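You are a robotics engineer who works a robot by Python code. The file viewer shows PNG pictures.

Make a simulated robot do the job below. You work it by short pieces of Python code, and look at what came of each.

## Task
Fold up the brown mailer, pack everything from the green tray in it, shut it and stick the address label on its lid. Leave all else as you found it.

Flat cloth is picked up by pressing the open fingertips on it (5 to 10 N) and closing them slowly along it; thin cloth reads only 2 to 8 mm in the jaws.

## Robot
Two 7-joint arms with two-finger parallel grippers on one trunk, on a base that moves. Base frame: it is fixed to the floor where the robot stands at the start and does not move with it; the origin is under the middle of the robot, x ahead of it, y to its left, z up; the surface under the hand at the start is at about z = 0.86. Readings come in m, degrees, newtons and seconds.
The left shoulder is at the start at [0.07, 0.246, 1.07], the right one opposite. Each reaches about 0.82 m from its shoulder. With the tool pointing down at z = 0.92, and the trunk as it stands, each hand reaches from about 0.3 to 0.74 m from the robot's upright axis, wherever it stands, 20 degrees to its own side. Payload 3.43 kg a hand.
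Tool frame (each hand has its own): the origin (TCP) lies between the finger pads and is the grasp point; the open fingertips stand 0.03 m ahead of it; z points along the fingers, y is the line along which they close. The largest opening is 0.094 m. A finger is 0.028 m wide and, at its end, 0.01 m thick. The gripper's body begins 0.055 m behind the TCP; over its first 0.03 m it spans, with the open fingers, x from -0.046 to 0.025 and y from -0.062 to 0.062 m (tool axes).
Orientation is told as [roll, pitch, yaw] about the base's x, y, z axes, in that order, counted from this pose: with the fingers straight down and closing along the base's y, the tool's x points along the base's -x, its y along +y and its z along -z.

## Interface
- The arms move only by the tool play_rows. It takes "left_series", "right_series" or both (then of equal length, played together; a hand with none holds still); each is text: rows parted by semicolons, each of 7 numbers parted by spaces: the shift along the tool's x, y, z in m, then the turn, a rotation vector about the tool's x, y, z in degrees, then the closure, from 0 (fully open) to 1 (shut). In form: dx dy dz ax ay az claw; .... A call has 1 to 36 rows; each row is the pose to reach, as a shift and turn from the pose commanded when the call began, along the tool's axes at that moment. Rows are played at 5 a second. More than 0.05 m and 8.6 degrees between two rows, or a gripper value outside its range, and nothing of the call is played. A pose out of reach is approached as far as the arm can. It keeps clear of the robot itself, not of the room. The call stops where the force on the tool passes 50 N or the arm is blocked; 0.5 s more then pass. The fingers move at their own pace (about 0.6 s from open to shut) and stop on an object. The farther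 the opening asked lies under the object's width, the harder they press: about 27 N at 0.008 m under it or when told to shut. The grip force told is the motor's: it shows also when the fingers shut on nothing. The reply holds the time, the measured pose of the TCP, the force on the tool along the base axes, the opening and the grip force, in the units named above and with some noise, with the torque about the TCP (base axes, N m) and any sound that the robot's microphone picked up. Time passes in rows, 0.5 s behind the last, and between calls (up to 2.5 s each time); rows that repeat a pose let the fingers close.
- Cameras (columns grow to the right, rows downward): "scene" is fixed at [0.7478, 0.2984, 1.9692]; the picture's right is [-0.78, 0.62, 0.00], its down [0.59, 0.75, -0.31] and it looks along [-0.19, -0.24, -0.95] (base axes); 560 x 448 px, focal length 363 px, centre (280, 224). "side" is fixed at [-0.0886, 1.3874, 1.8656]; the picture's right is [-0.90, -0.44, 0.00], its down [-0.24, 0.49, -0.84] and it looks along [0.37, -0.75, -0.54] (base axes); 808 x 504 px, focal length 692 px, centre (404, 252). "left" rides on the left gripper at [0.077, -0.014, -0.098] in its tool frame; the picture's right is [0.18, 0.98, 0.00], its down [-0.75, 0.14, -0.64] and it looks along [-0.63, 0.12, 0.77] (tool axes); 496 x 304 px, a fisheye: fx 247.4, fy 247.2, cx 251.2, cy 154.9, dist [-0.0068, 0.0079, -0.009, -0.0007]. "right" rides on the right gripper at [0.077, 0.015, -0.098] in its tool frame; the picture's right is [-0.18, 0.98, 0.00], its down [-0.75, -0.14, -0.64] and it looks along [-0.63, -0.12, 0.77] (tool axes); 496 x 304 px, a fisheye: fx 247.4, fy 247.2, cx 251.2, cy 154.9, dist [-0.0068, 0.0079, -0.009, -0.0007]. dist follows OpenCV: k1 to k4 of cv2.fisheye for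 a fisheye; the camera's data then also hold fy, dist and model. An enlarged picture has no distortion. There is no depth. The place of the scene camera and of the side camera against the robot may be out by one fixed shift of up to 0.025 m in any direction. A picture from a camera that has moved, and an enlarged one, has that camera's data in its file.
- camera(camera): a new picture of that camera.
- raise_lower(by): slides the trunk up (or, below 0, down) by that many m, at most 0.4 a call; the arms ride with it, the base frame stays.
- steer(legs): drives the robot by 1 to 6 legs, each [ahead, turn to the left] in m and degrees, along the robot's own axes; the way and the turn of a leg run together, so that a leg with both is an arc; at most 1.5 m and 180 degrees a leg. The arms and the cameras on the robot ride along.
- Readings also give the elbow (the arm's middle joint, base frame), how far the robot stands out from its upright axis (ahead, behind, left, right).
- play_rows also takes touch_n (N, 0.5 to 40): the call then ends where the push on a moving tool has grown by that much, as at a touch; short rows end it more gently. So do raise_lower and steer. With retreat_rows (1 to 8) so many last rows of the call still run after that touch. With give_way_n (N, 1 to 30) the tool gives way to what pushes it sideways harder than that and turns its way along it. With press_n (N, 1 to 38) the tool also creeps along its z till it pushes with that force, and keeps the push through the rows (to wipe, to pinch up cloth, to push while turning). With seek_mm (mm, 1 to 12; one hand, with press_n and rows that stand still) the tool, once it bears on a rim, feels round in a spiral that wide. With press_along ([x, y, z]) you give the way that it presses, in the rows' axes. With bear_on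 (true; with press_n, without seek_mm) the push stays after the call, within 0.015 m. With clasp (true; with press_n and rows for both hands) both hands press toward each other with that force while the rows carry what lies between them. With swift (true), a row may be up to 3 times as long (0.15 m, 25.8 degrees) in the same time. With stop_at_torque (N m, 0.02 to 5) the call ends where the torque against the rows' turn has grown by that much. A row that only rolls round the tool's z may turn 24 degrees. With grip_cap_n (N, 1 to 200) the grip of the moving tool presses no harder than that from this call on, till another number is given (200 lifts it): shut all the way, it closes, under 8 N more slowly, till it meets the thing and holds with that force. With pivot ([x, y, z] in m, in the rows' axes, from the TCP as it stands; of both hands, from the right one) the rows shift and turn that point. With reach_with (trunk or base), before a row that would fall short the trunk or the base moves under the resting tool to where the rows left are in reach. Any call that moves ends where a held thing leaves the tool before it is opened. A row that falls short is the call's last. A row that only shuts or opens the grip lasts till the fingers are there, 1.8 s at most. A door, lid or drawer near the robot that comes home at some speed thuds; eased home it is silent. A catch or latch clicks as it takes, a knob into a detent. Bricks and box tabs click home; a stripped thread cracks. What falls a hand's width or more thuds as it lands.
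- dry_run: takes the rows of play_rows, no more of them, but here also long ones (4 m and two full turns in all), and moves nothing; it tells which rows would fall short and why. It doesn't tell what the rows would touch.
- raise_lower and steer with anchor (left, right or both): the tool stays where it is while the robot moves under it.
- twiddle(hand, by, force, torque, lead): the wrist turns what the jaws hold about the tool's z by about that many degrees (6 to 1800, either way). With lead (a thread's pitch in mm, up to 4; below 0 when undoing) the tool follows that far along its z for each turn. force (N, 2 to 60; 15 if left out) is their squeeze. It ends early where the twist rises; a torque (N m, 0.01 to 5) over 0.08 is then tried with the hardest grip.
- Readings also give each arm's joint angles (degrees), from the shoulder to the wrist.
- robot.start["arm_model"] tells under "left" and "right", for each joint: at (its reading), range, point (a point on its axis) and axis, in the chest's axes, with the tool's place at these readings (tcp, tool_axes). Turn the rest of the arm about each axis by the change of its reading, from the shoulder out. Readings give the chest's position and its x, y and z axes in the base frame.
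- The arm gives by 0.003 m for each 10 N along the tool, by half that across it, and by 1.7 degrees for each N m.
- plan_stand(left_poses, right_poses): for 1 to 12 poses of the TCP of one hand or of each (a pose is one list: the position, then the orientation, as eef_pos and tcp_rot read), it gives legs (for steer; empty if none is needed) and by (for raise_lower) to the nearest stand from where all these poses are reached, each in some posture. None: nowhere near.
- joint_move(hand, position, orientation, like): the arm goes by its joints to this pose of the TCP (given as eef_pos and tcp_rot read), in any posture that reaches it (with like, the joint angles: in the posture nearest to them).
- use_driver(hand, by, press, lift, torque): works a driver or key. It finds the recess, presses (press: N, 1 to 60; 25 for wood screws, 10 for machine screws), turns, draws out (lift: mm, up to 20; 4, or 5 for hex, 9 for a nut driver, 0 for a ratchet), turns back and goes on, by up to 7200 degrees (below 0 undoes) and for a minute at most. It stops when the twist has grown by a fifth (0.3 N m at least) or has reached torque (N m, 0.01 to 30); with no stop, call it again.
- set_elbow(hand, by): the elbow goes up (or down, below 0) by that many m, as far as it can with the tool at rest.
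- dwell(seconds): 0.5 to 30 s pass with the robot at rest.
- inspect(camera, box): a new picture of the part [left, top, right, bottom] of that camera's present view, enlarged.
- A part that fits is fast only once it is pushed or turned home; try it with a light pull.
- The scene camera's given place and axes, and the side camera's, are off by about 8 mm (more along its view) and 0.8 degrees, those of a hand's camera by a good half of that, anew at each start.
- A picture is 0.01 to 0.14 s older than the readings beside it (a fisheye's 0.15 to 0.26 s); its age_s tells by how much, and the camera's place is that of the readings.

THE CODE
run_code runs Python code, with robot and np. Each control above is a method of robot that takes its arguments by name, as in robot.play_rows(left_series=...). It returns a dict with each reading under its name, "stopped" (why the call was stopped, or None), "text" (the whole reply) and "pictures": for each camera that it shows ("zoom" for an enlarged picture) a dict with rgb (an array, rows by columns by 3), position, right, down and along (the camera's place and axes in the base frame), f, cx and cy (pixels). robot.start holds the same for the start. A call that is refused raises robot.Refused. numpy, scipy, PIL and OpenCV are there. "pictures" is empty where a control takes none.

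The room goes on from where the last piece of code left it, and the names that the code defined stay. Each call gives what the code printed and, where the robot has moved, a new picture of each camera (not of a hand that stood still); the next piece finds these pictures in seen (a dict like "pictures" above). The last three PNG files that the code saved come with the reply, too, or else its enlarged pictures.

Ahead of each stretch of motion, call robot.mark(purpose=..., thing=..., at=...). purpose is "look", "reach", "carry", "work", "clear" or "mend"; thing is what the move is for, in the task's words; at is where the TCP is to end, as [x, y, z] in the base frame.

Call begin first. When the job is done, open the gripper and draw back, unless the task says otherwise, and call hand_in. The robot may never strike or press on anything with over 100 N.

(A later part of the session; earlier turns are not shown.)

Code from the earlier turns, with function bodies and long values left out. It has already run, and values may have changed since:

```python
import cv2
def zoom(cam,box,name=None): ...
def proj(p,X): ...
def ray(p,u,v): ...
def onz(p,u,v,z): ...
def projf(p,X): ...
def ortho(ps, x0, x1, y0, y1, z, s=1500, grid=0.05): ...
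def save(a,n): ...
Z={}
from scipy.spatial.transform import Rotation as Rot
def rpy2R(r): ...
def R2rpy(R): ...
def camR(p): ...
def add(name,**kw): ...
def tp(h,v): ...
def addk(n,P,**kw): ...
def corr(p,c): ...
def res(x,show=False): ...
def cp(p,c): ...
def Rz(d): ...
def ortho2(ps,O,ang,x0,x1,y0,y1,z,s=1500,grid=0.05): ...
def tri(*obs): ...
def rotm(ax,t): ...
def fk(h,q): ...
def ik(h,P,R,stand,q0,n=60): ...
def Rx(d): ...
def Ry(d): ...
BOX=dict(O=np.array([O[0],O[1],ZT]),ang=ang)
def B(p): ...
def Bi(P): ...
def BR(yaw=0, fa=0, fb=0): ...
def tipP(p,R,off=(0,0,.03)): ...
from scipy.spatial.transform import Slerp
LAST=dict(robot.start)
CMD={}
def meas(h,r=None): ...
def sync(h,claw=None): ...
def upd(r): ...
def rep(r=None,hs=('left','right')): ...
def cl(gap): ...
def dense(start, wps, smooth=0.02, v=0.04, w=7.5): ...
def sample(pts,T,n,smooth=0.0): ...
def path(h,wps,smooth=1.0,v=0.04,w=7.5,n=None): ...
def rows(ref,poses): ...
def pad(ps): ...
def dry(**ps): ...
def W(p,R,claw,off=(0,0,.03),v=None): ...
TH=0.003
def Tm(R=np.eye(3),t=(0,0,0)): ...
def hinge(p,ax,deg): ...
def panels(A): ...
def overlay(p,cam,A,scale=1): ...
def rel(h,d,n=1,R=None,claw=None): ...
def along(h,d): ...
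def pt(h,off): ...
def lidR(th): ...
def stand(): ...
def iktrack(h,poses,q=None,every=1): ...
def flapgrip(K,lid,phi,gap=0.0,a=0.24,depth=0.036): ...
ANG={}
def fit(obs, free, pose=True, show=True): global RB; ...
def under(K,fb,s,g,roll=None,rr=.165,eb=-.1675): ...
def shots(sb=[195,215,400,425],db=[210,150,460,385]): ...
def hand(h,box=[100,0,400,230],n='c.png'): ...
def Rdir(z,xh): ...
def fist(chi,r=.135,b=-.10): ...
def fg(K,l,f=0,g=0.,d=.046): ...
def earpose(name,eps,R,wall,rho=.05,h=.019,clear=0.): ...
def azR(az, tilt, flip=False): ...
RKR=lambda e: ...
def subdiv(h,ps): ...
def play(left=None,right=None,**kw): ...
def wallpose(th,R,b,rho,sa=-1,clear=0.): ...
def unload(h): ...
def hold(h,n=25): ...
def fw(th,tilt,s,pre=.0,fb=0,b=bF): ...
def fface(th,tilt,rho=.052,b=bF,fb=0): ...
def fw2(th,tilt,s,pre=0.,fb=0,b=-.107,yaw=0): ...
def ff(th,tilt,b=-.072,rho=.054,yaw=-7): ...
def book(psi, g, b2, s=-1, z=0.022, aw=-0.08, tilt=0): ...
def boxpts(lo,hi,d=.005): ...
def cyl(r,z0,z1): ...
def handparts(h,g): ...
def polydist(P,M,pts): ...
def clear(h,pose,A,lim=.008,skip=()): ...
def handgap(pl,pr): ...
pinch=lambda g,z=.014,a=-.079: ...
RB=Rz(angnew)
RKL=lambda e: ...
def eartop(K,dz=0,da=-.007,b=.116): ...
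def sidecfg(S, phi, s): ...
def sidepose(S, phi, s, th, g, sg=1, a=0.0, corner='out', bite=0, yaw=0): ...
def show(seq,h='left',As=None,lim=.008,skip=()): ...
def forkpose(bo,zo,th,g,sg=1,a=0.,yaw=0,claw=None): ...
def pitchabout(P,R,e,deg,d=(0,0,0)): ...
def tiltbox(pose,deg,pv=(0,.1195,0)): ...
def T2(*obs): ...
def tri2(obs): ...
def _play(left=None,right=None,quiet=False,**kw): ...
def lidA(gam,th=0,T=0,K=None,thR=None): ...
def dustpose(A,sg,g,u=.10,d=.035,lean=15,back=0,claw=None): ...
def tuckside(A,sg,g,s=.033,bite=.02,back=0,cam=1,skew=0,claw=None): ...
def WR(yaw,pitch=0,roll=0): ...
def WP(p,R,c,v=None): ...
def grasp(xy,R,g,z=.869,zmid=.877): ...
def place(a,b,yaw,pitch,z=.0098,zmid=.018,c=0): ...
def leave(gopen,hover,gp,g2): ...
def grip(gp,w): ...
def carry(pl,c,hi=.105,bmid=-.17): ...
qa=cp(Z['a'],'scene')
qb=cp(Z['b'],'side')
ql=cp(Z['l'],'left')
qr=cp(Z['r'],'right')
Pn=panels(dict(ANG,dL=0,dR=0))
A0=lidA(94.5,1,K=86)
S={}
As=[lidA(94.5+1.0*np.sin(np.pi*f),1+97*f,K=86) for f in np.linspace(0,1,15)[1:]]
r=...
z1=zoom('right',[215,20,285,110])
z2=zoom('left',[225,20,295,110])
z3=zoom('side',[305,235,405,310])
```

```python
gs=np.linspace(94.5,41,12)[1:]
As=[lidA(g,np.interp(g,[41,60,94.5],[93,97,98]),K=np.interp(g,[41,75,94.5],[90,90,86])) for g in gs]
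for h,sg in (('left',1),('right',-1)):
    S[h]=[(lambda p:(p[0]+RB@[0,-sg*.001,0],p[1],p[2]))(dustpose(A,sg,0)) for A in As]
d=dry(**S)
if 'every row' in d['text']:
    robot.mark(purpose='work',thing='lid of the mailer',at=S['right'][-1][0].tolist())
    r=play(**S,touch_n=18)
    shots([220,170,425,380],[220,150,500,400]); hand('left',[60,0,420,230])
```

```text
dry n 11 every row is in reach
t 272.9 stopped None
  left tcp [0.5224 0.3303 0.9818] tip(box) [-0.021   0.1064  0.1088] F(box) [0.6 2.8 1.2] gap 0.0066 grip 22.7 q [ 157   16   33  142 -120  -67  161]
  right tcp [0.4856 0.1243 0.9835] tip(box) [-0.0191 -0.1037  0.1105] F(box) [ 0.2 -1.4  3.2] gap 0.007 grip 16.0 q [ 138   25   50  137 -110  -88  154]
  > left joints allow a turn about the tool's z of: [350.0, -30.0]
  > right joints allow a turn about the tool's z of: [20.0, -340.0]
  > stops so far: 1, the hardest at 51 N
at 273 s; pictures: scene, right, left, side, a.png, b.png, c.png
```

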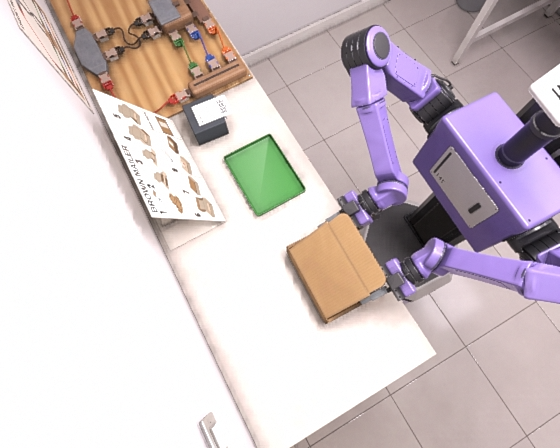

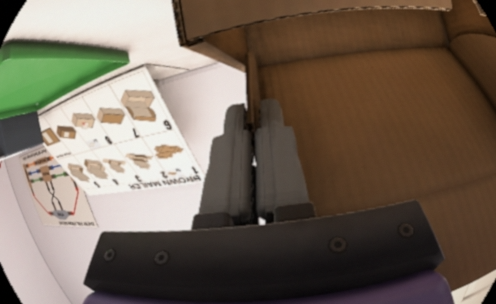

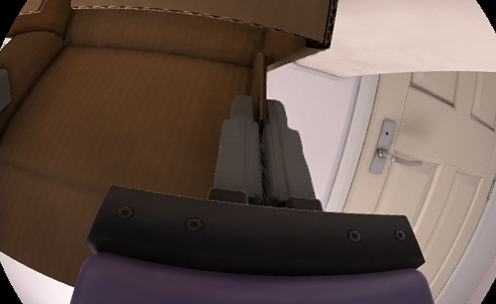

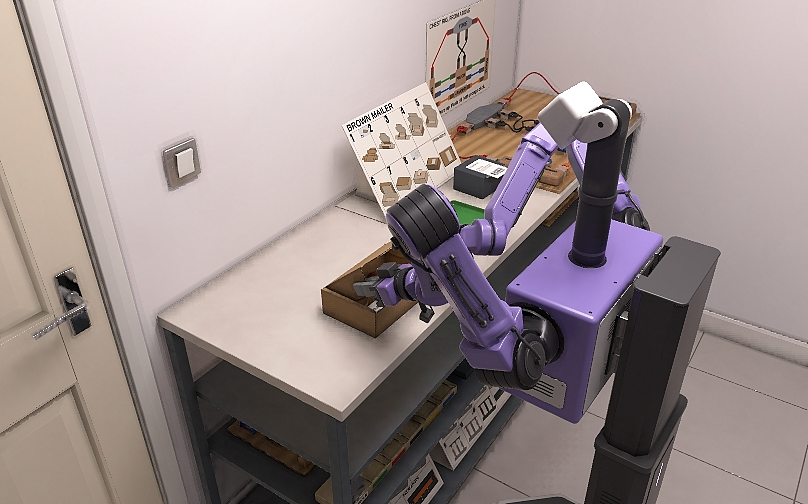

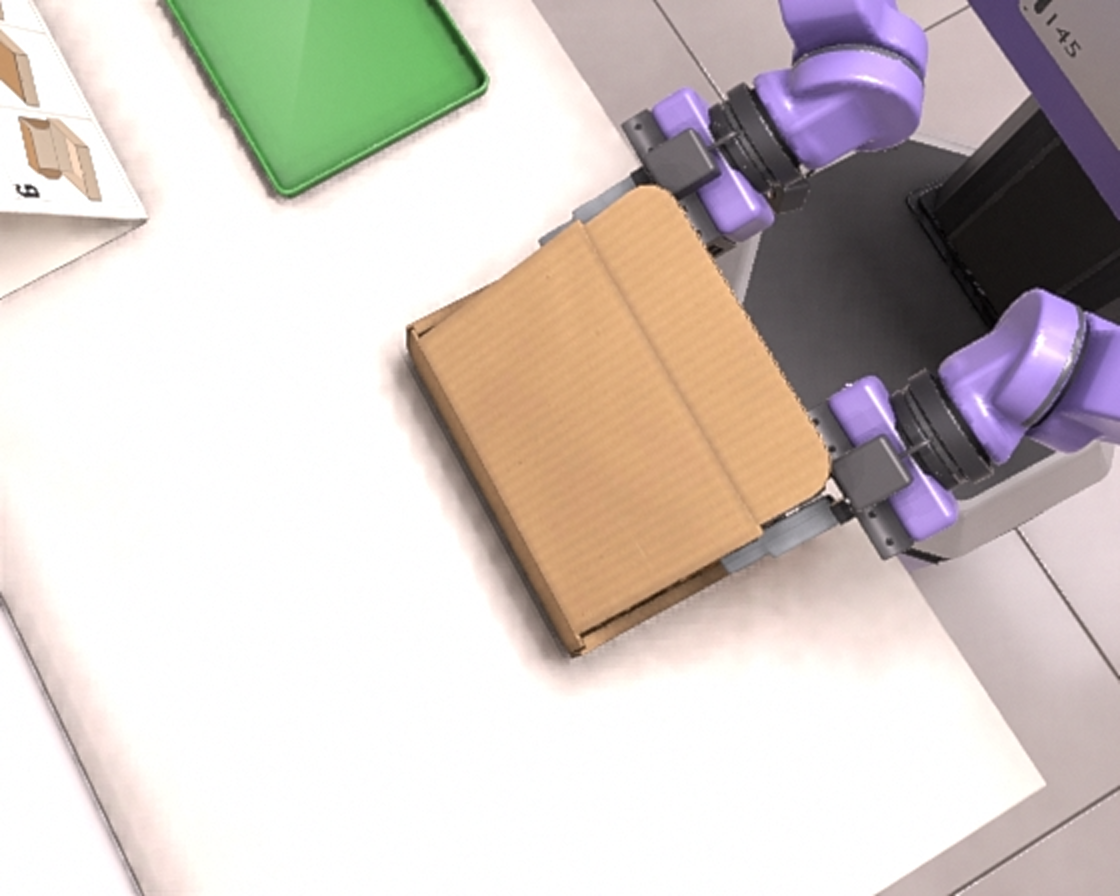

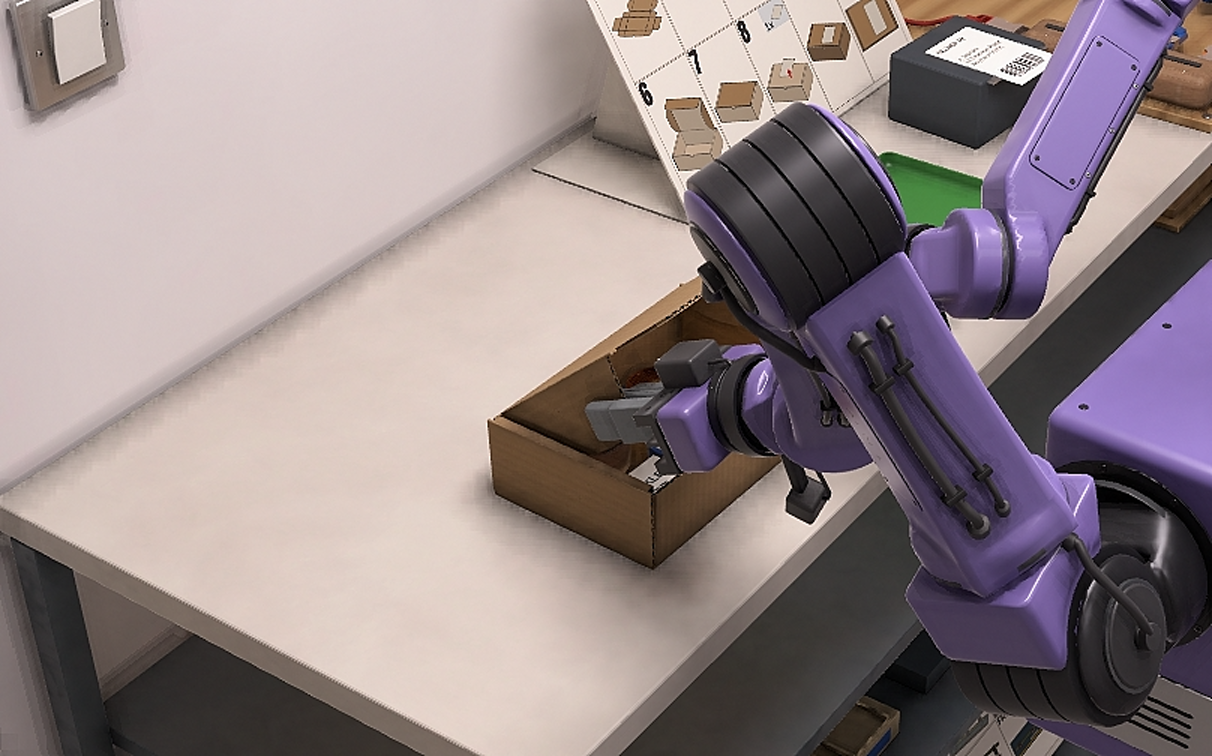

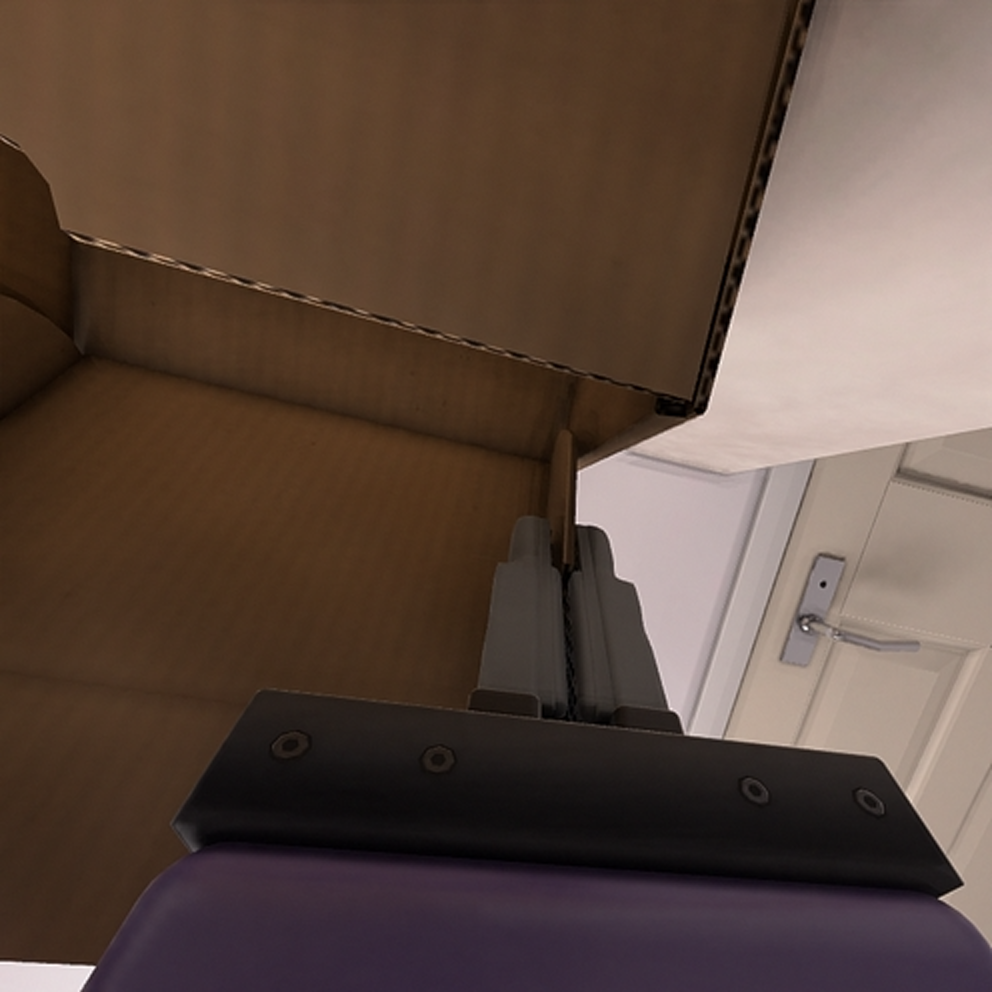

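```python
ANG.update(K=88,lid=51,dL=92,dR=92,T=0)
fit([(Z['a'],'scene',2,[('lid',.296,-.108,580,222),('lid',.296,.108,763,537),('lid',.146,.108,580,636),('lid',.146,-.108,421,338),('SL',.078,.189,577,656),('SR',.078,-.189,408,328)]),
 (Z['b'],'side',1.5,[('SL',-.078,.118,653,567),('SL',.078,.118,495,493),('SL',.078,.189,490,423),('F',-.146,.116,655,494),('lid',.296,.108,608,354)])],['K','lid'])
gam=180-ANG['K']-ANG['lid']; print('gamma',gam)
save(overlay(Z['a'],'scene',ANG,2),'a.png')
A1=dict(ANG); P,R,_=CMD['left']; zz=R[:,2]
ex=[(P,R,cl(.026)),(P-zz*.02,R,cl(.026)),(P-zz*.042,R,cl(.026))]
dry(left=ex); iktrack('left',ex)
P,R,_=CMD['right']; zz=R[:,2]; exR=[(P,R,cl(.026)),(P-zz*.02,R,cl(.026)),(P-zz*.042,R,cl(.026))]; dry(right=exR); iktrack('right',exR)
```

```text
O [0.5535 0.2214 0.86  ] ang -10.38 {'K': np.float64(91.8), 'lid': np.float64(45.7), 'dR': 92, 'dL': 92, 'eKL': 90, 'eKR': 90, 'T': 0, 'F': np.float64(88.3), 'eFR': 90, 'eFL': 90, 'SL': 90, 'PL': 90, 'IL': 90, 'SR': 90, 'PR': 90, 'IR': 90}
res mm [0.5 0.8 0.7 1.4 4.2 1.4 0.9 1.2 4.8 1.9 0.9]
gamma 42.46918858642782
dry n 3 left hand would fall short: row 2, 3 (row 2: joint 4 at its end (1 is at the shoulder); short by 0.01 m and 0.0 degrees; the last pose is in reach with the trunk moved by -0.1 m; with reach_with the robot looks for a place from which the rows are in reach)
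0 [ 157   16   33  142 -120  -66  160] err 0.0002 elbow [-0.32  0.29  0.47] wrist [-0.22  0.1   0.21]
1 [ 161   16   35  144 -115  -66  159] err 0.0053 elbow [-0.34  0.28  0.47] wrist [-0.23  0.09  0.22]
2 [ 164   14   37  144 -108  -65  156] err 0.0199 elbow [-0.35  0.28  0.48] wrist [-0.24  0.08  0.23]
dry n 3 every row is in reach
0 [ 138   25   50  138 -110  -88  153] err 0.0001 elbow [-0.26 -0.37  0.4 ] wrist [-0.22 -0.11  0.21]
1 [ 141   26   52  141 -106  -89  155] err 0.0000 elbow [-0.27 -0.38  0.41] wrist [-0.24 -0.11  0.22]
2 [ 143   26   54  144 -102  -91  156] err 0.0000 elbow [-0.28 -0.38  0.42] wrist [-0.26 -0.11  0.22]
at 273 s; pictures: scene, side, a.png
```

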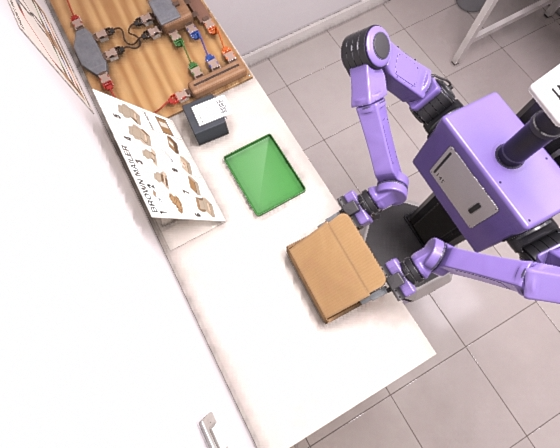

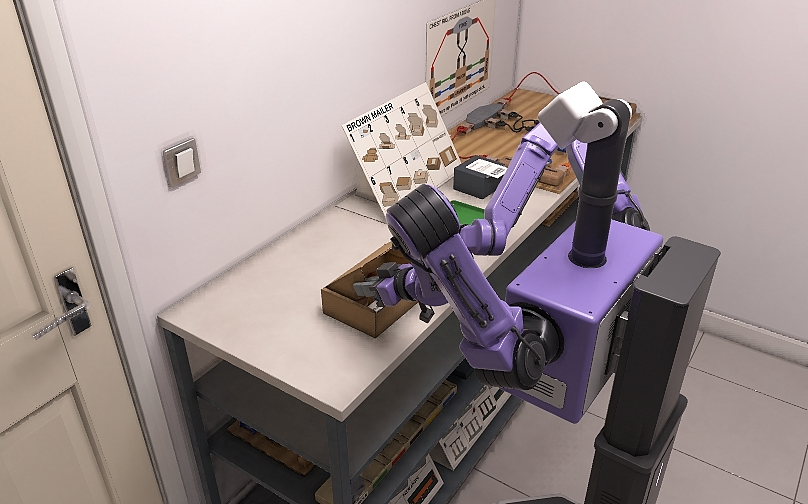

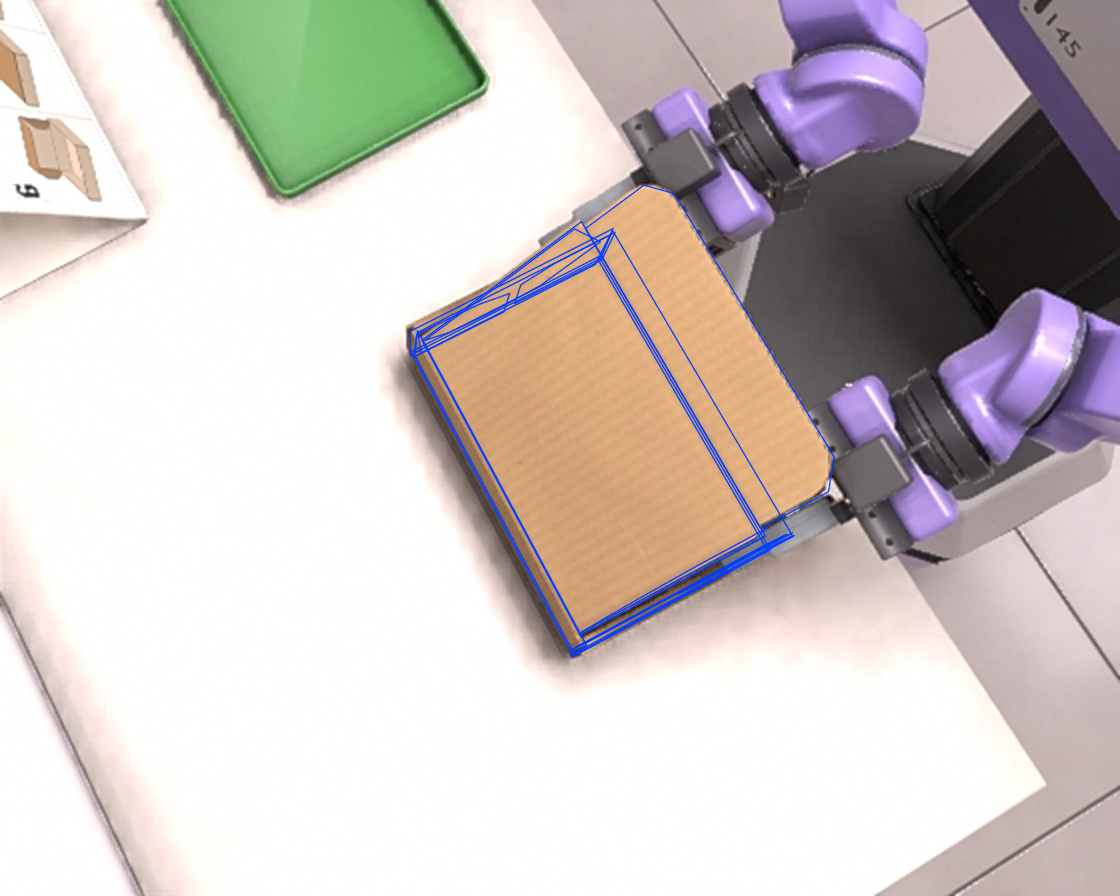

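```python
def shifted(p,d): return (p[0]+RB@np.array(d,float),p[1],p[2])
def Lpath(start,A,cam):
    P,R,_=start; zz=R[:,2]; g=cl(.026)
    pre=tuckside(A,1,.03,cam=cam,back=.04); sl=Slerp([0,1],Rot.from_matrix(np.array([R,pre[1]]))); Rm=lambda f:sl([f]).as_matrix()[0]
    t0=Bi(P+R@[0,0,.03]-zz*.042); t1=Bi(pre[0]+pre[1]@[0,0,.03])
    CM=CMD['left']; CMD['left']=(P,R,g)
    out=[(P,R,g)]*2+path('left',[(P-zz*.042,R,g,.016),W((t0[0]-.002,.155,t0[2]+.003),Rm(.04),g,v=.025),W((t0[0]+.022,.178,t0[2]+.02),Rm(.35),g),W((t1[0]+.005,.165,t1[2]-.008),Rm(.75),cl(.03)),pre],smooth=.4,w=8.2)
    CMD['left']=CM; return out
O_now=BOX['O'].copy()
for da in (.04,):
  for cam in (1,-1):
    BOX['O']=O_now+RB@[da,0,0]; st=shifted(CMD['left'],(da,0,0))
    Lq=Lpath(st,A1,cam)+[tuckside(dict(A1,T=T),1,.03,cam=cam) for T in (0,24,48,72,96)]
    print(da,cam,len(Lq),[(i,x) for i,x in enumerate(clear('left',p,A1,.006) for p in Lq[3:-5]) if x]); dry(left=[st]+Lq); iktrack('left',[st]+Lq,every=3)
BOX['O']=O_now.copy()
```

```text
0.04 1 27 [(0, 'tip+/dL 6')]
dry n 28 left hand would fall short: row 8 (row 8: joint 4 at its end (1 is at the shoulder); short by 0.023 m and 3.0 degrees; another posture of the arm reaches the last pose; with reach_with the robot looks for a place from which the rows are in reach)
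0 [ 154   16   31  135 -123  -62  156] err 0.0001 elbow [-0.35  0.29  0.46] wrist [-0.22  0.1   0.21]
3 [ 156   16   32  137 -121  -62  156] err 0.0000 elbow [-0.36  0.29  0.46] wrist [-0.24  0.1   0.21]
6 [ 165   26   26  144 -123  -57  150] err 0.0009 elbow [-0.4   0.33  0.46] wrist [-0.26  0.14  0.23]
7 [ 168   31   21  144 -125  -50  144] err 0.0038 elbow [-0.42  0.36  0.46] wrist [-0.25  0.16  0.24]
9 [ 170   50   18  139 -108  -39  113] err 0.0000 elbow [-0.43  0.44  0.4 ] wrist [-0.22  0.21  0.27]
12 [166  65  22 125 -58 -39  69] err 0.0000 elbow [-0.43  0.48  0.34] wrist [-0.17  0.28  0.3 ]
15 [153  71  34 114 -24 -52  54] err 0.0000 elbow [-0.42  0.49  0.3 ] wrist [-0.13  0.33  0.3 ]
18 [141  70  41 104   6 -64  50] err 0.0000 elbow [-0.4   0.49  0.29] wrist [-0.09  0.36  0.27]
21 [126  66  46 100  31 -71  47] err 0.0000 elbow [-0.37  0.48  0.28] wrist [-0.07  0.35  0.22]
24 [116  63  53 103  37 -66  18] err 0.0000 elbow [-0.35  0.47  0.27] wrist [-0.07  0.3   0.18]
27 [101  62  66  99  31 -66 -54] err 0.0000 elbow [-0.34  0.47  0.23] wrist [-0.06  0.3   0.15]
0.04 -1 26 [(0, 'tip+/dL 5')]
dry n 27 left hand would fall short: row 7, 8, 9, 10, 11, 12, 13, 14, 15, 16, 17, 18, 19, 20, 21, 22 (row 7: joint 4 at its end (1 is at the shoulder); short by 0.01 m and 1.0 degrees; another posture of the arm reaches the last pose; with reach_with the robot looks for a place from which the rows are in reach)
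0 [ 154   16   31  135 -123  -62  156] err 0.0001 elbow [-0.35  0.29  0.46] wrist [-0.22  0.1   0.21]
3 [ 156   16   32  137 -121  -62  156] err 0.0000 elbow [-0.36  0.29  0.46] wrist [-0.23  0.1   0.21]
6 [ 163   23   27  144 -126  -61  153] err 0.0046 elbow [-0.39  0.32  0.47] wrist [-0.26  0.13  0.22]
7 [ 165   26   21  144 -133  -57  151] err 0.0146 elbow [-0.4   0.34  0.46] wrist [-0.25  0.16  0.22]
8 [ 165   32   15  144 -149  -53  150] err 0.0186 elbow [-0.4   0.37  0.45] wrist [-0.24  0.18  0.21]
9 [ 164   45   10  144 -164  -50  141] err 0.0155 elbow [-0.41  0.42  0.41] wrist [-0.24  0.22  0.2 ]
10 [ 159   77   14  144 -164  -43  102] err 0.0060 elbow [-0.44  0.5   0.27] wrist [-0.24  0.24  0.19]
12 [ 152   97   21  139 -157  -18   57] err 0.0002 elbow [-0.48  0.51  0.18] wrist [-0.23  0.29  0.18]
15 [  68   92  104  128 -164   18   38] err 0.0011 elbow [-0.47  0.51  0.21] wrist [-0.19  0.34  0.17]
16 [  24   93  147  125 -164   28   29] err 0.0101 elbow [-0.47  0.51  0.22] wrist [-0.18  0.35  0.17]
17 [  23   94  147  125 -164   35   22] err 0.0270 elbow [-0.47  0.51  0.23] wrist [-0.18  0.36  0.17]
18 [  22   95  147  125 -164   40   16] err 0.0476 elbow [-0.47  0.51  0.23] wrist [-0.18  0.36  0.17]
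19 [  22   95  147  126 -164   43   10] err 0.0705 elbow [-0.48  0.51  0.23] wrist [-0.19  0.35  0.17]
20 [  22   96  147  127 -164   45    5] err 0.0945 elbow [-0.48  0.51  0.24] wrist [-0.19  0.35  0.17]
21 [  22   97  147  129 -164   47    1] err 0.1192 elbow [-0.48  0.51  0.24] wrist [-0.2   0.34  0.17]
22 [  23   91  147  132 -164   38    3] err 0.1255 elbow [-0.47  0.51  0.21] wrist [-0.2   0.31  0.17]
23 [  22   92  147  132 -164   39  -22] err 0.1217 elbow [-0.47  0.51  0.22] wrist [-0.2   0.31  0.16]
24 [  20   92  147  132 -164   39  -48] err 0.1215 elbow [-0.47  0.51  0.22] wrist [-0.21  0.31  0.15]
25 [  18   91  147  132 -164   38  -74] err 0.1249 elbow [-0.47  0.51  0.21] wrist [-0.21  0.31  0.14]
26 [  17   90  147  131 -164   37  -99] err 0.1312 elbow [-0.47  0.51  0.21] wrist [-0.2   0.31  0.13]
at 273 s; pictures: scene, side
```

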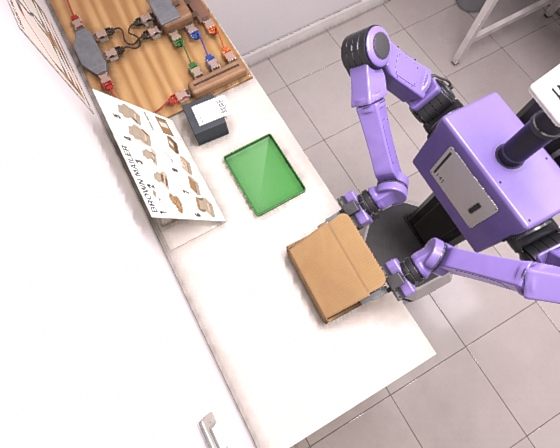

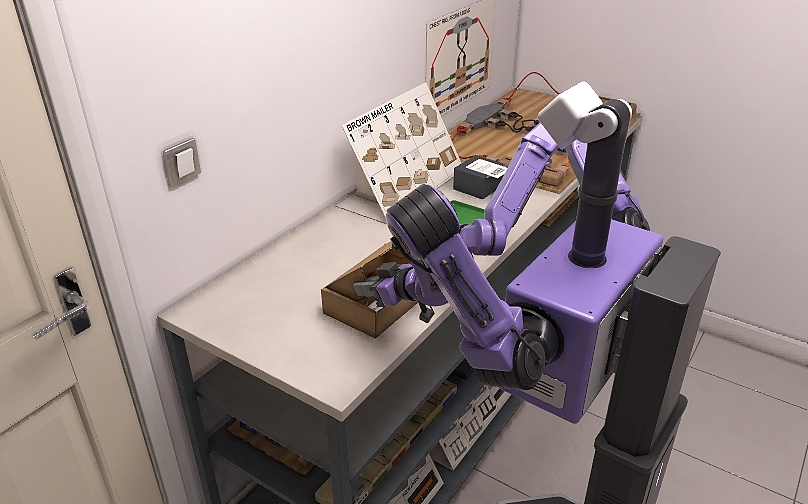

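```python
da=.055
def Lpath(start,A,cam=1):
    P,R,_=start; zz=R[:,2]; g=cl(.026)
    pre=tuckside(A,1,.03,cam=cam,back=.04); sl=Slerp([0,1],Rot.from_matrix(np.array([R,pre[1]]))); Rm=lambda f:sl([f]).as_matrix()[0]
    t0=Bi(P+R@[0,0,.03]-zz*.042); t1=Bi(pre[0]+pre[1]@[0,0,.03])
    CM=CMD['left']; CMD['left']=(P,R,g)
    out=[(P,R,g)]*2+path('left',[(P-zz*.043,R,g,.016),W((t0[0]-.001,.152,t0[2]+.002),Rm(.02),g,v=.025),W((t0[0]+.028,.182,t0[2]+.012),Rm(.2),g),W((t1[0]+.012,.168,t1[2]-.008),Rm(.72),cl(.03)),pre],smooth=.4,w=8.2)
    CMD['left']=CM; return out
SL_=[shifted(CMD['left'],(da*f,0,0)) for f in (.12,.4,.7,.92,1)]; SR_=[shifted(CMD['right'],(da*f,0,0)) for f in (.12,.4,.7,.92,1)]
BOX['O']=O_now+RB@[da,0,0]
Lq=Lpath(SL_[-1],A1); print([(i,x) for i,x in enumerate(clear('left',p,A1,.006) for p in Lq[3:]) if x]); d=dry(left=SL_+Lq,right=SR_)
if 'every row' in d['text']:
    robot.mark(purpose='carry',thing='mailer',at=SR_[-1][0].tolist())
    r=play(left=SL_,right=SR_)
    robot.mark(purpose='reach',thing='tuck flap of the lid',at=Lq[-1][0].tolist())
    r=play(left=Lq); rep(r,('right',))
    shots([220,170,425,380],[220,150,500,400]); hand('left',[60,0,420,230])
else: BOX['O']=O_now.copy()
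```

```text
[(0, 'tip+/dL 5')]
dry n 28 every row is in reach
t 274.2 stopped None
  left tcp [0.5759 0.3197 0.9819] tip(box) [-0.0236  0.1009  0.1089] F(box) [-1.6  2.3  1.7] gap 0.0066 grip 23.0 q [ 148   22   34  132 -123  -66  150]
  right tcp [0.5378 0.1152 0.9841] tip(box) [-0.0243 -0.1079  0.111 ] F(box) [-1.1 -1.9  1.9] gap 0.007 grip 15.9 q [ 134   25   49  128 -114  -80  146]
  > left joints allow a turn about the tool's z of: [130.0, -40.0]
  > right joints allow a turn about the tool's z of: [30.0, -220.0]
  > stops so far: 1, the hardest at 51 N
t 279.7 stopped None
  left tcp [0.5757 0.3732 1.0514] tip(box) [-0.0606  0.1233  0.1915] F(box) [0.2 0.2 1. ] gap 0.029 grip 0.0 q [114  63  56  95  38 -75  48]
  > left joints allow a turn about the tool's z of: [240.0, -130.0]
  > stops so far: 1, the hardest at 51 N
t 279.7 stopped None
  right tcp [0.5389 0.1133 0.9829] tip(box) [-0.0228 -0.1096  0.1099] F(box) [-0.7  0.1  2.9] gap 0.007 grip 15.4 q [ 134   25   49  127 -114  -80  146]
  > left joints allow a turn about the tool's z of: [240.0, -130.0]
  > stops so far: 1, the hardest at 51 N
at 280 s; pictures: scene, right, left, side, a.png, b.png, c.png
```

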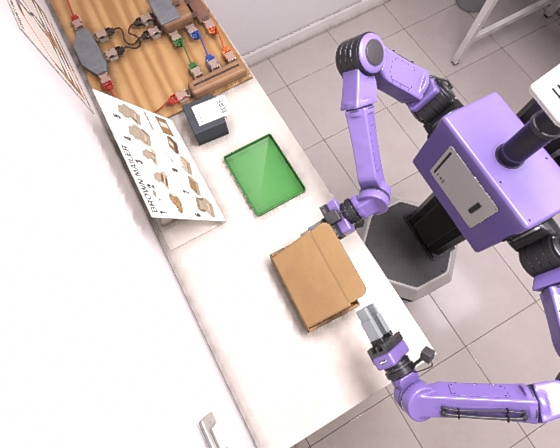

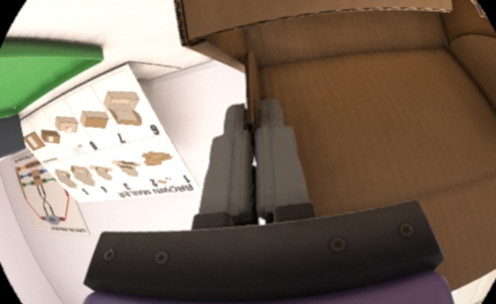

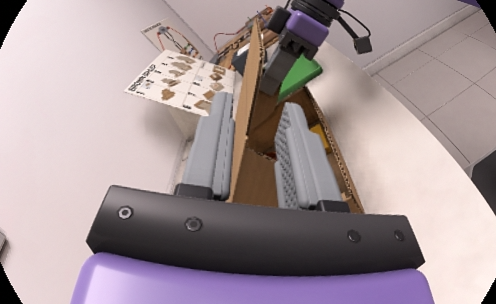

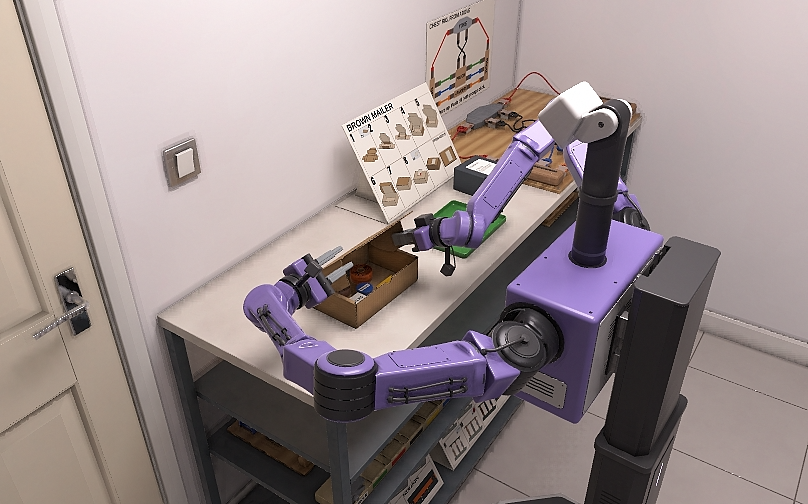

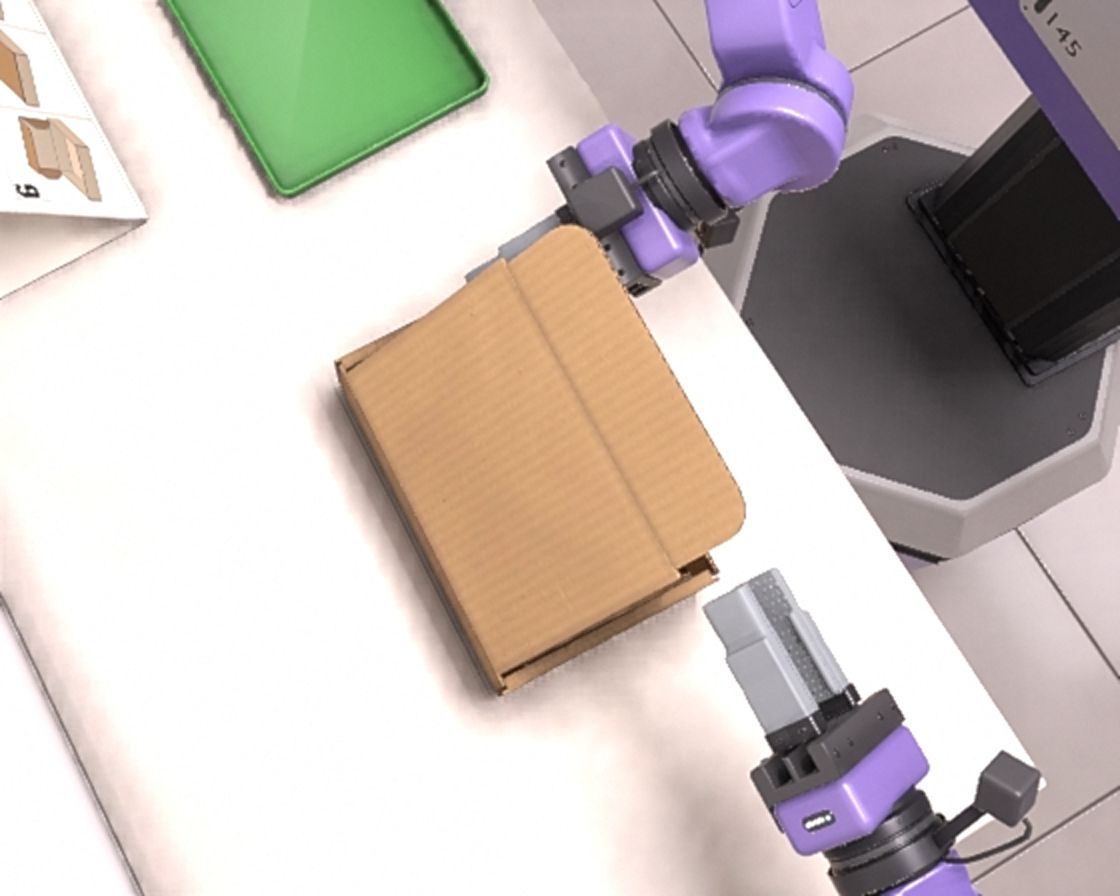

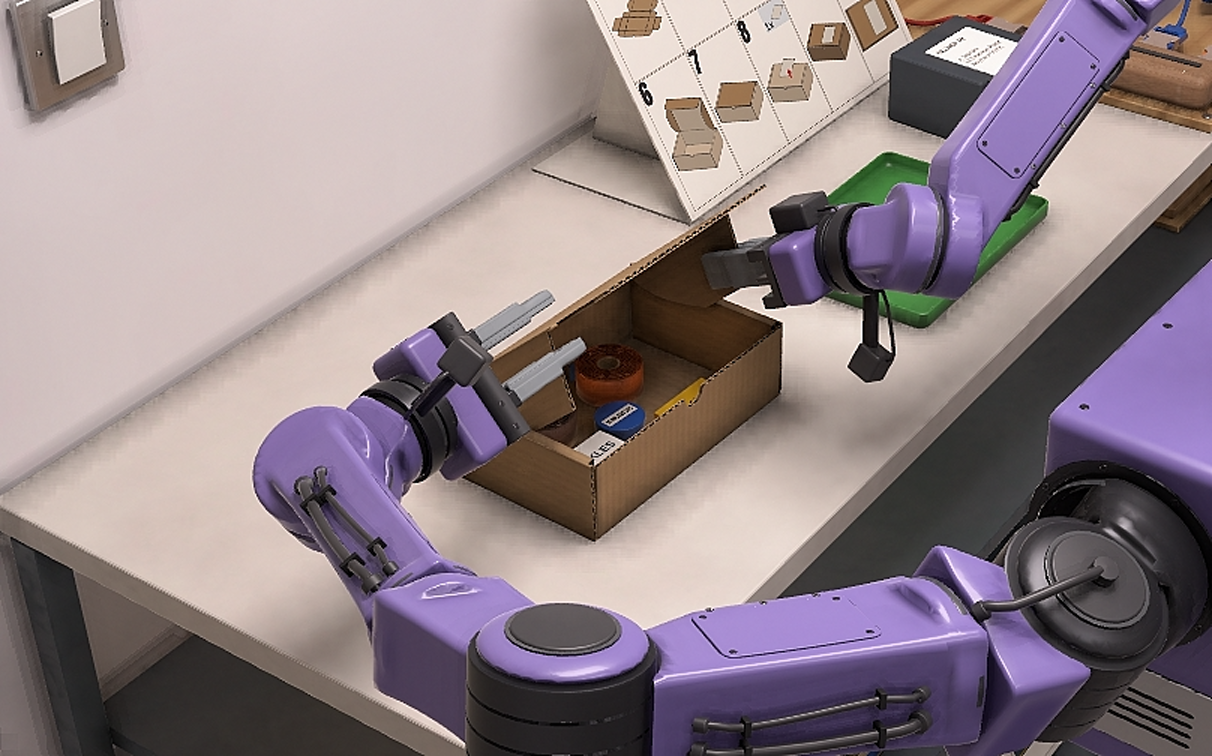

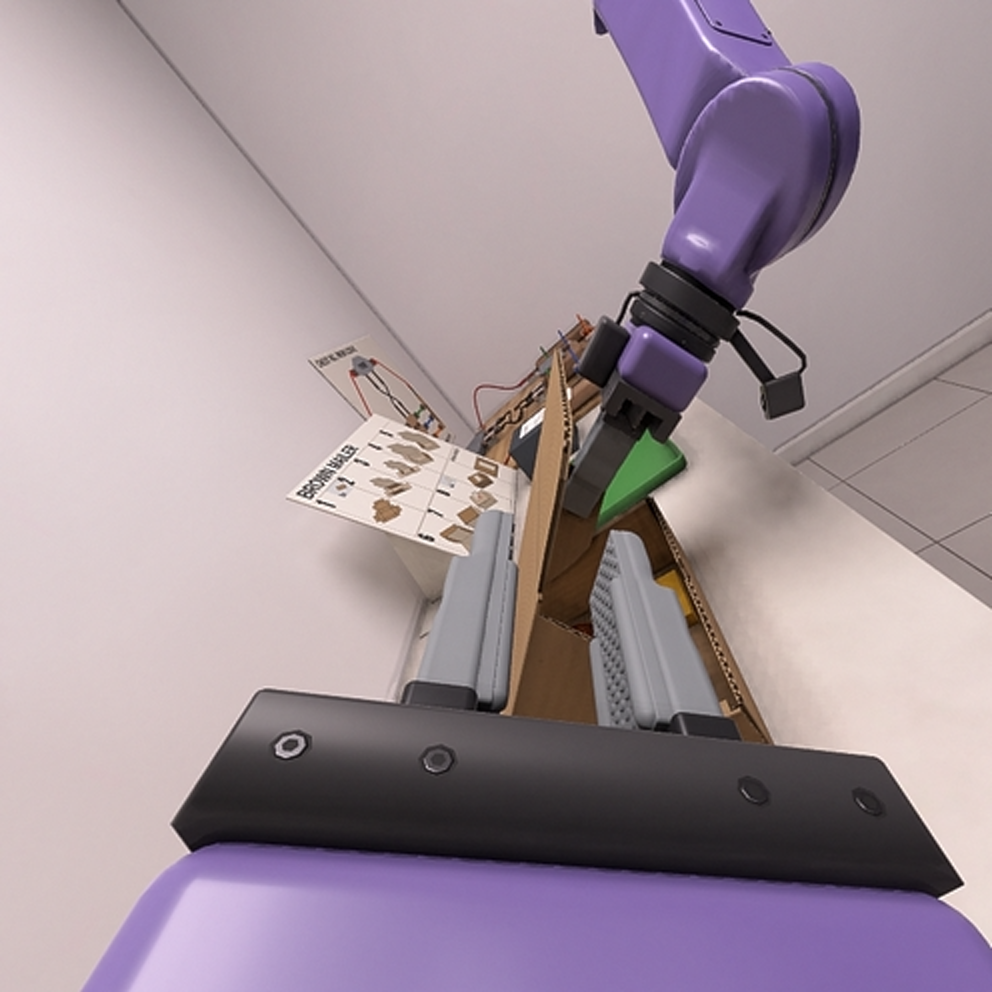

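```python
fit([(Z['a'],'scene',2,[('lid',.296,-.108,503,260),('lid',.296,.108,680,578),('lid',.146,.108,502,673),('lid',.146,-.108,345,374),('SL',.078,.189,502,693),('SR',.078,-.189,335,362),('SL',-.078,.189,717,579)]),
 (Z['b'],'side',1.5,[('SL',-.078,.118,594,539),('F',-.146,.116,594,465),('F',-.146,-.116,781,324),('F',-.077,-.116,779,394),('dL',.269,.168,575,409),('lid',.296,.108,551,328)]),
 (Z['l'],'left',2,[('T',.296,.103,542,598),('F',-.146,-.116,650,498),('T',.350,.099,568,440)])],['K','lid','T','dL'])
print('gamma',180-ANG['K']-ANG['lid'])
save(overlay(Z['l'],'left',ANG,2),'c.png'); save(overlay(Z['a'],'scene',ANG,2),'a.png')
P,R=meas('left'); M=panels(ANG)['T'][0]
for s in (0,.02,.04): print((R.T@(B((M@[.296+s,.103,.0015,1])[:3])-P)).round(4))
```

```text
O [0.6074 0.2098 0.86  ] ang -10.75 {'K': np.float64(92.5), 'lid': np.float64(45.5), 'dR': 92, 'dL': np.float64(87.9), 'eKL': 90, 'eKR': 90, 'T': np.float64(0.0), 'F': np.float64(88.3), 'eFR': 90, 'eFL': 90, 'SL': 90, 'PL': 90, 'IL': 90, 'SR': 90, 'PR': 90, 'IR': 90}
res mm [1.6 0.8 0.8 2.  1.5 0.8 2.5 1.5 0.4 1.8 2.4 0.1 0.2 1.2 1.6 9.6]
gamma 42.01401010640688
[-0.0317 -0.0008  0.0517]
[-0.0117 -0.0007  0.0517]
[ 0.0083 -0.0006  0.0517]
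at 280 s; pictures: c.png, a.png
```

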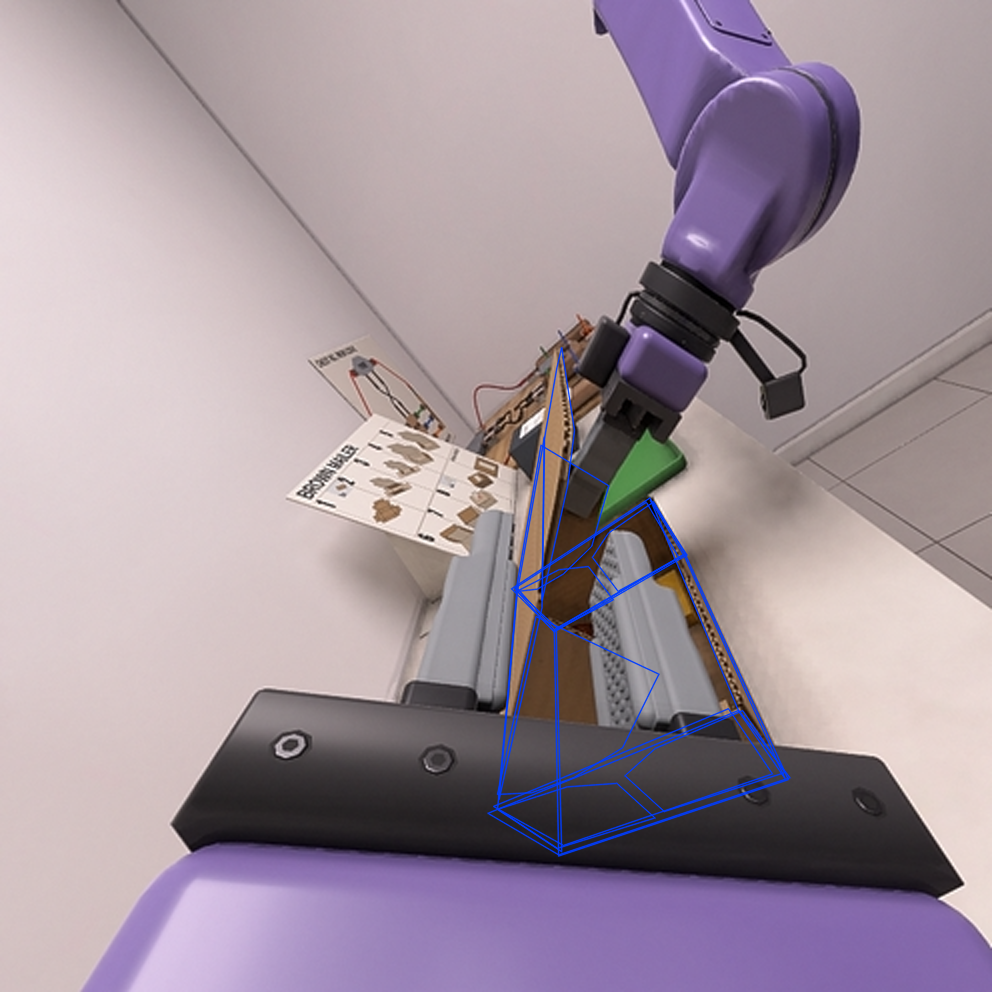

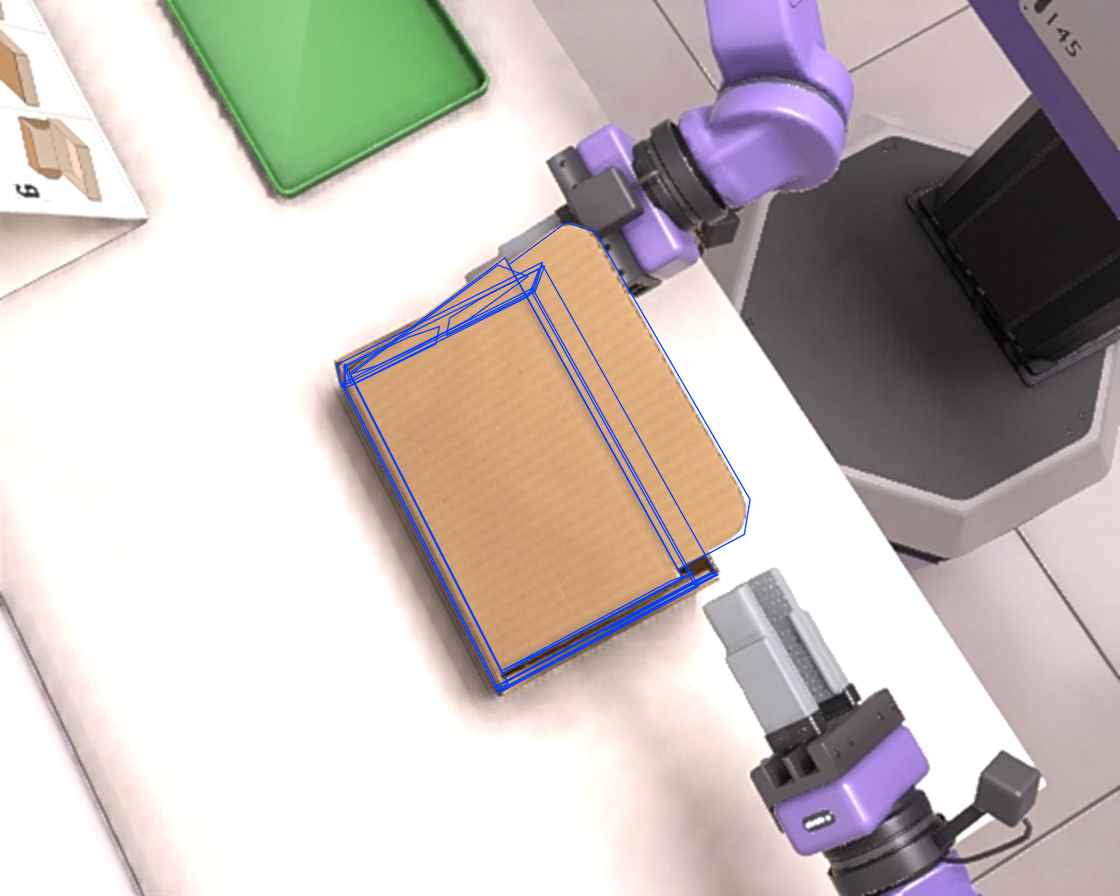

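```python
ANG.update(dL=90,dR=90,T=0); A1=dict(ANG); gam=180-ANG['K']-ANG['lid']
def lidpt(A,u,w,b):
    return (panels(A)['lid'][0]@[.146+u,b,TH/2-w,1])[:3]
def cornerpose(A,b=.07,s=.034,s2=.03,hl=0,hu=.002,back=0,extra=0):
    Pn=panels(A); lo=(Pn['T'][0]@[.296+s,b,-hl,1])[:3]; up=(Pn['lid'][0]@[.296-s2,b,-hu,1])[:3]
    v=lo-up; g=np.linalg.norm(v); y=v/g; x=np.array([0,-1.,0]); z=np.cross(x,y)
    if z[2]>0: print('flip?')
    Rl=np.stack([x,y,z],1); mid=(lo+up)/2+y*extra/2
    return (B(mid-z*(.03+back)),RB@Rl,cl(g+extra))
sync('left')
tp=lambda T,**k:tuckside(dict(A1,T=T),1,k.pop('g',0),s=.032,bite=.016,**k)
Lin=[tp(0,g=.029,back=b) for b in (.024,.01,0)]+[tp(0)]*4
P,R,_=CMD['right']; zz=R[:,2]; g=cl(.026); t0=Bi(P+R@[0,0,.03]-zz*.043)
CM=CMD['right']; CMD['right']=(P,R,g)
Rex=[(P,R,g)]*2+path('right',[(P-zz*.043,R,g,.016),W((t0[0]-.012,-.148,t0[2]+.006),R,g,v=.025)],smooth=.4)
CMD['right']=Rex[-1]
rdy=cornerpose(dict(A1,T=55),b=-.02,back=.06,extra=.012); sl=Slerp([0,1],Rot.from_matrix(np.array([R,rdy[1]]))); Rm=lambda f:sl([f]).as_matrix()[0]
Rgo=path('right',[W((t0[0]-.012,-.16,.18),Rm(.3),g),W((-.07,-.15,.245),Rm(.7),cl(.05)),W((-.05,-.09,.255),Rm(1),cl(.07))],smooth=.6)
CMD['right']=CM
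Lroll=[tp(T) for T in np.linspace(0,94,13)[1:]]+[tp(94)]*4+[tp(T) for T in (86,78,70,62,55)]
Ts=list(np.linspace(0,94,13)[1:])+[94]*4+[86,78,70,62,55]
print(len(Rex),len(Rgo),len(Lroll)); show([rdy],'right',[dict(A1,T=55)])
print([(i,x) for i,x in enumerate(clear('right',p,A1,.005) for p in Rex[3:]) if x],[(i,x) for i,x in enumerate(clear('right',p,dict(A1,T=Ts[i]),.012) for i,p in enumerate(Rgo)) if x])
print([(i,x) for i,x in enumerate(clear('left',(p[0],p[1],cl(.007)),dict(A1,T=Ts[i]),.004,('T',)) for i,p in enumerate(Lroll)) if x])
dry(left=Lin+Lroll,right=Rex+Rgo)
```

```text
7 16 21
0 [-0.0363 -0.02    0.219 ] z [-0.19 -0.   -0.98] g0.071 
[] []
[(8, 'fin+/dL 4'), (9, 'tip+/dL 3, fin+/dL 3'), (10, 'tip+/dL 0, fin+/dL 3'), (11, 'tip+/dL 0, fin+/dL 3'), (12, 'tip+/dL 0, fin+/dL 3'), (13, 'tip+/dL 0, fin+/dL 3'), (14, 'tip+/dL 0, fin+/dL 3'), (15, 'tip+/dL 0, fin+/dL 3'), (16, 'tip+/dL 0, fin+/dL 3'), (17, 'tip+/dL 3, fin+/dL 4')]
dry n 28 every row is in reach
at 280 s; pictures: scene, side
```

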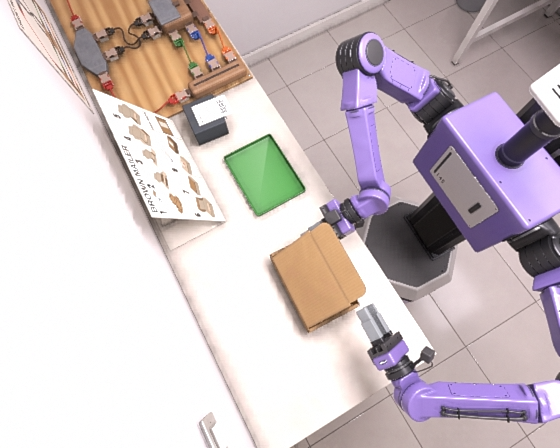

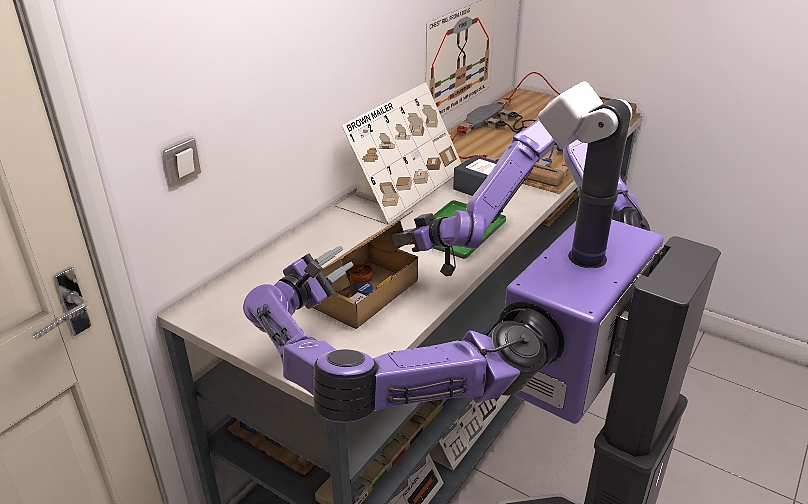

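```python
import time
print(len(Lin),len(Rex),len(Lroll),len(Rgo))
shots([220,170,425,380],[220,150,500,400])
```

```text
7 7 21 16
at 280 s; pictures: a.png, b.png
```

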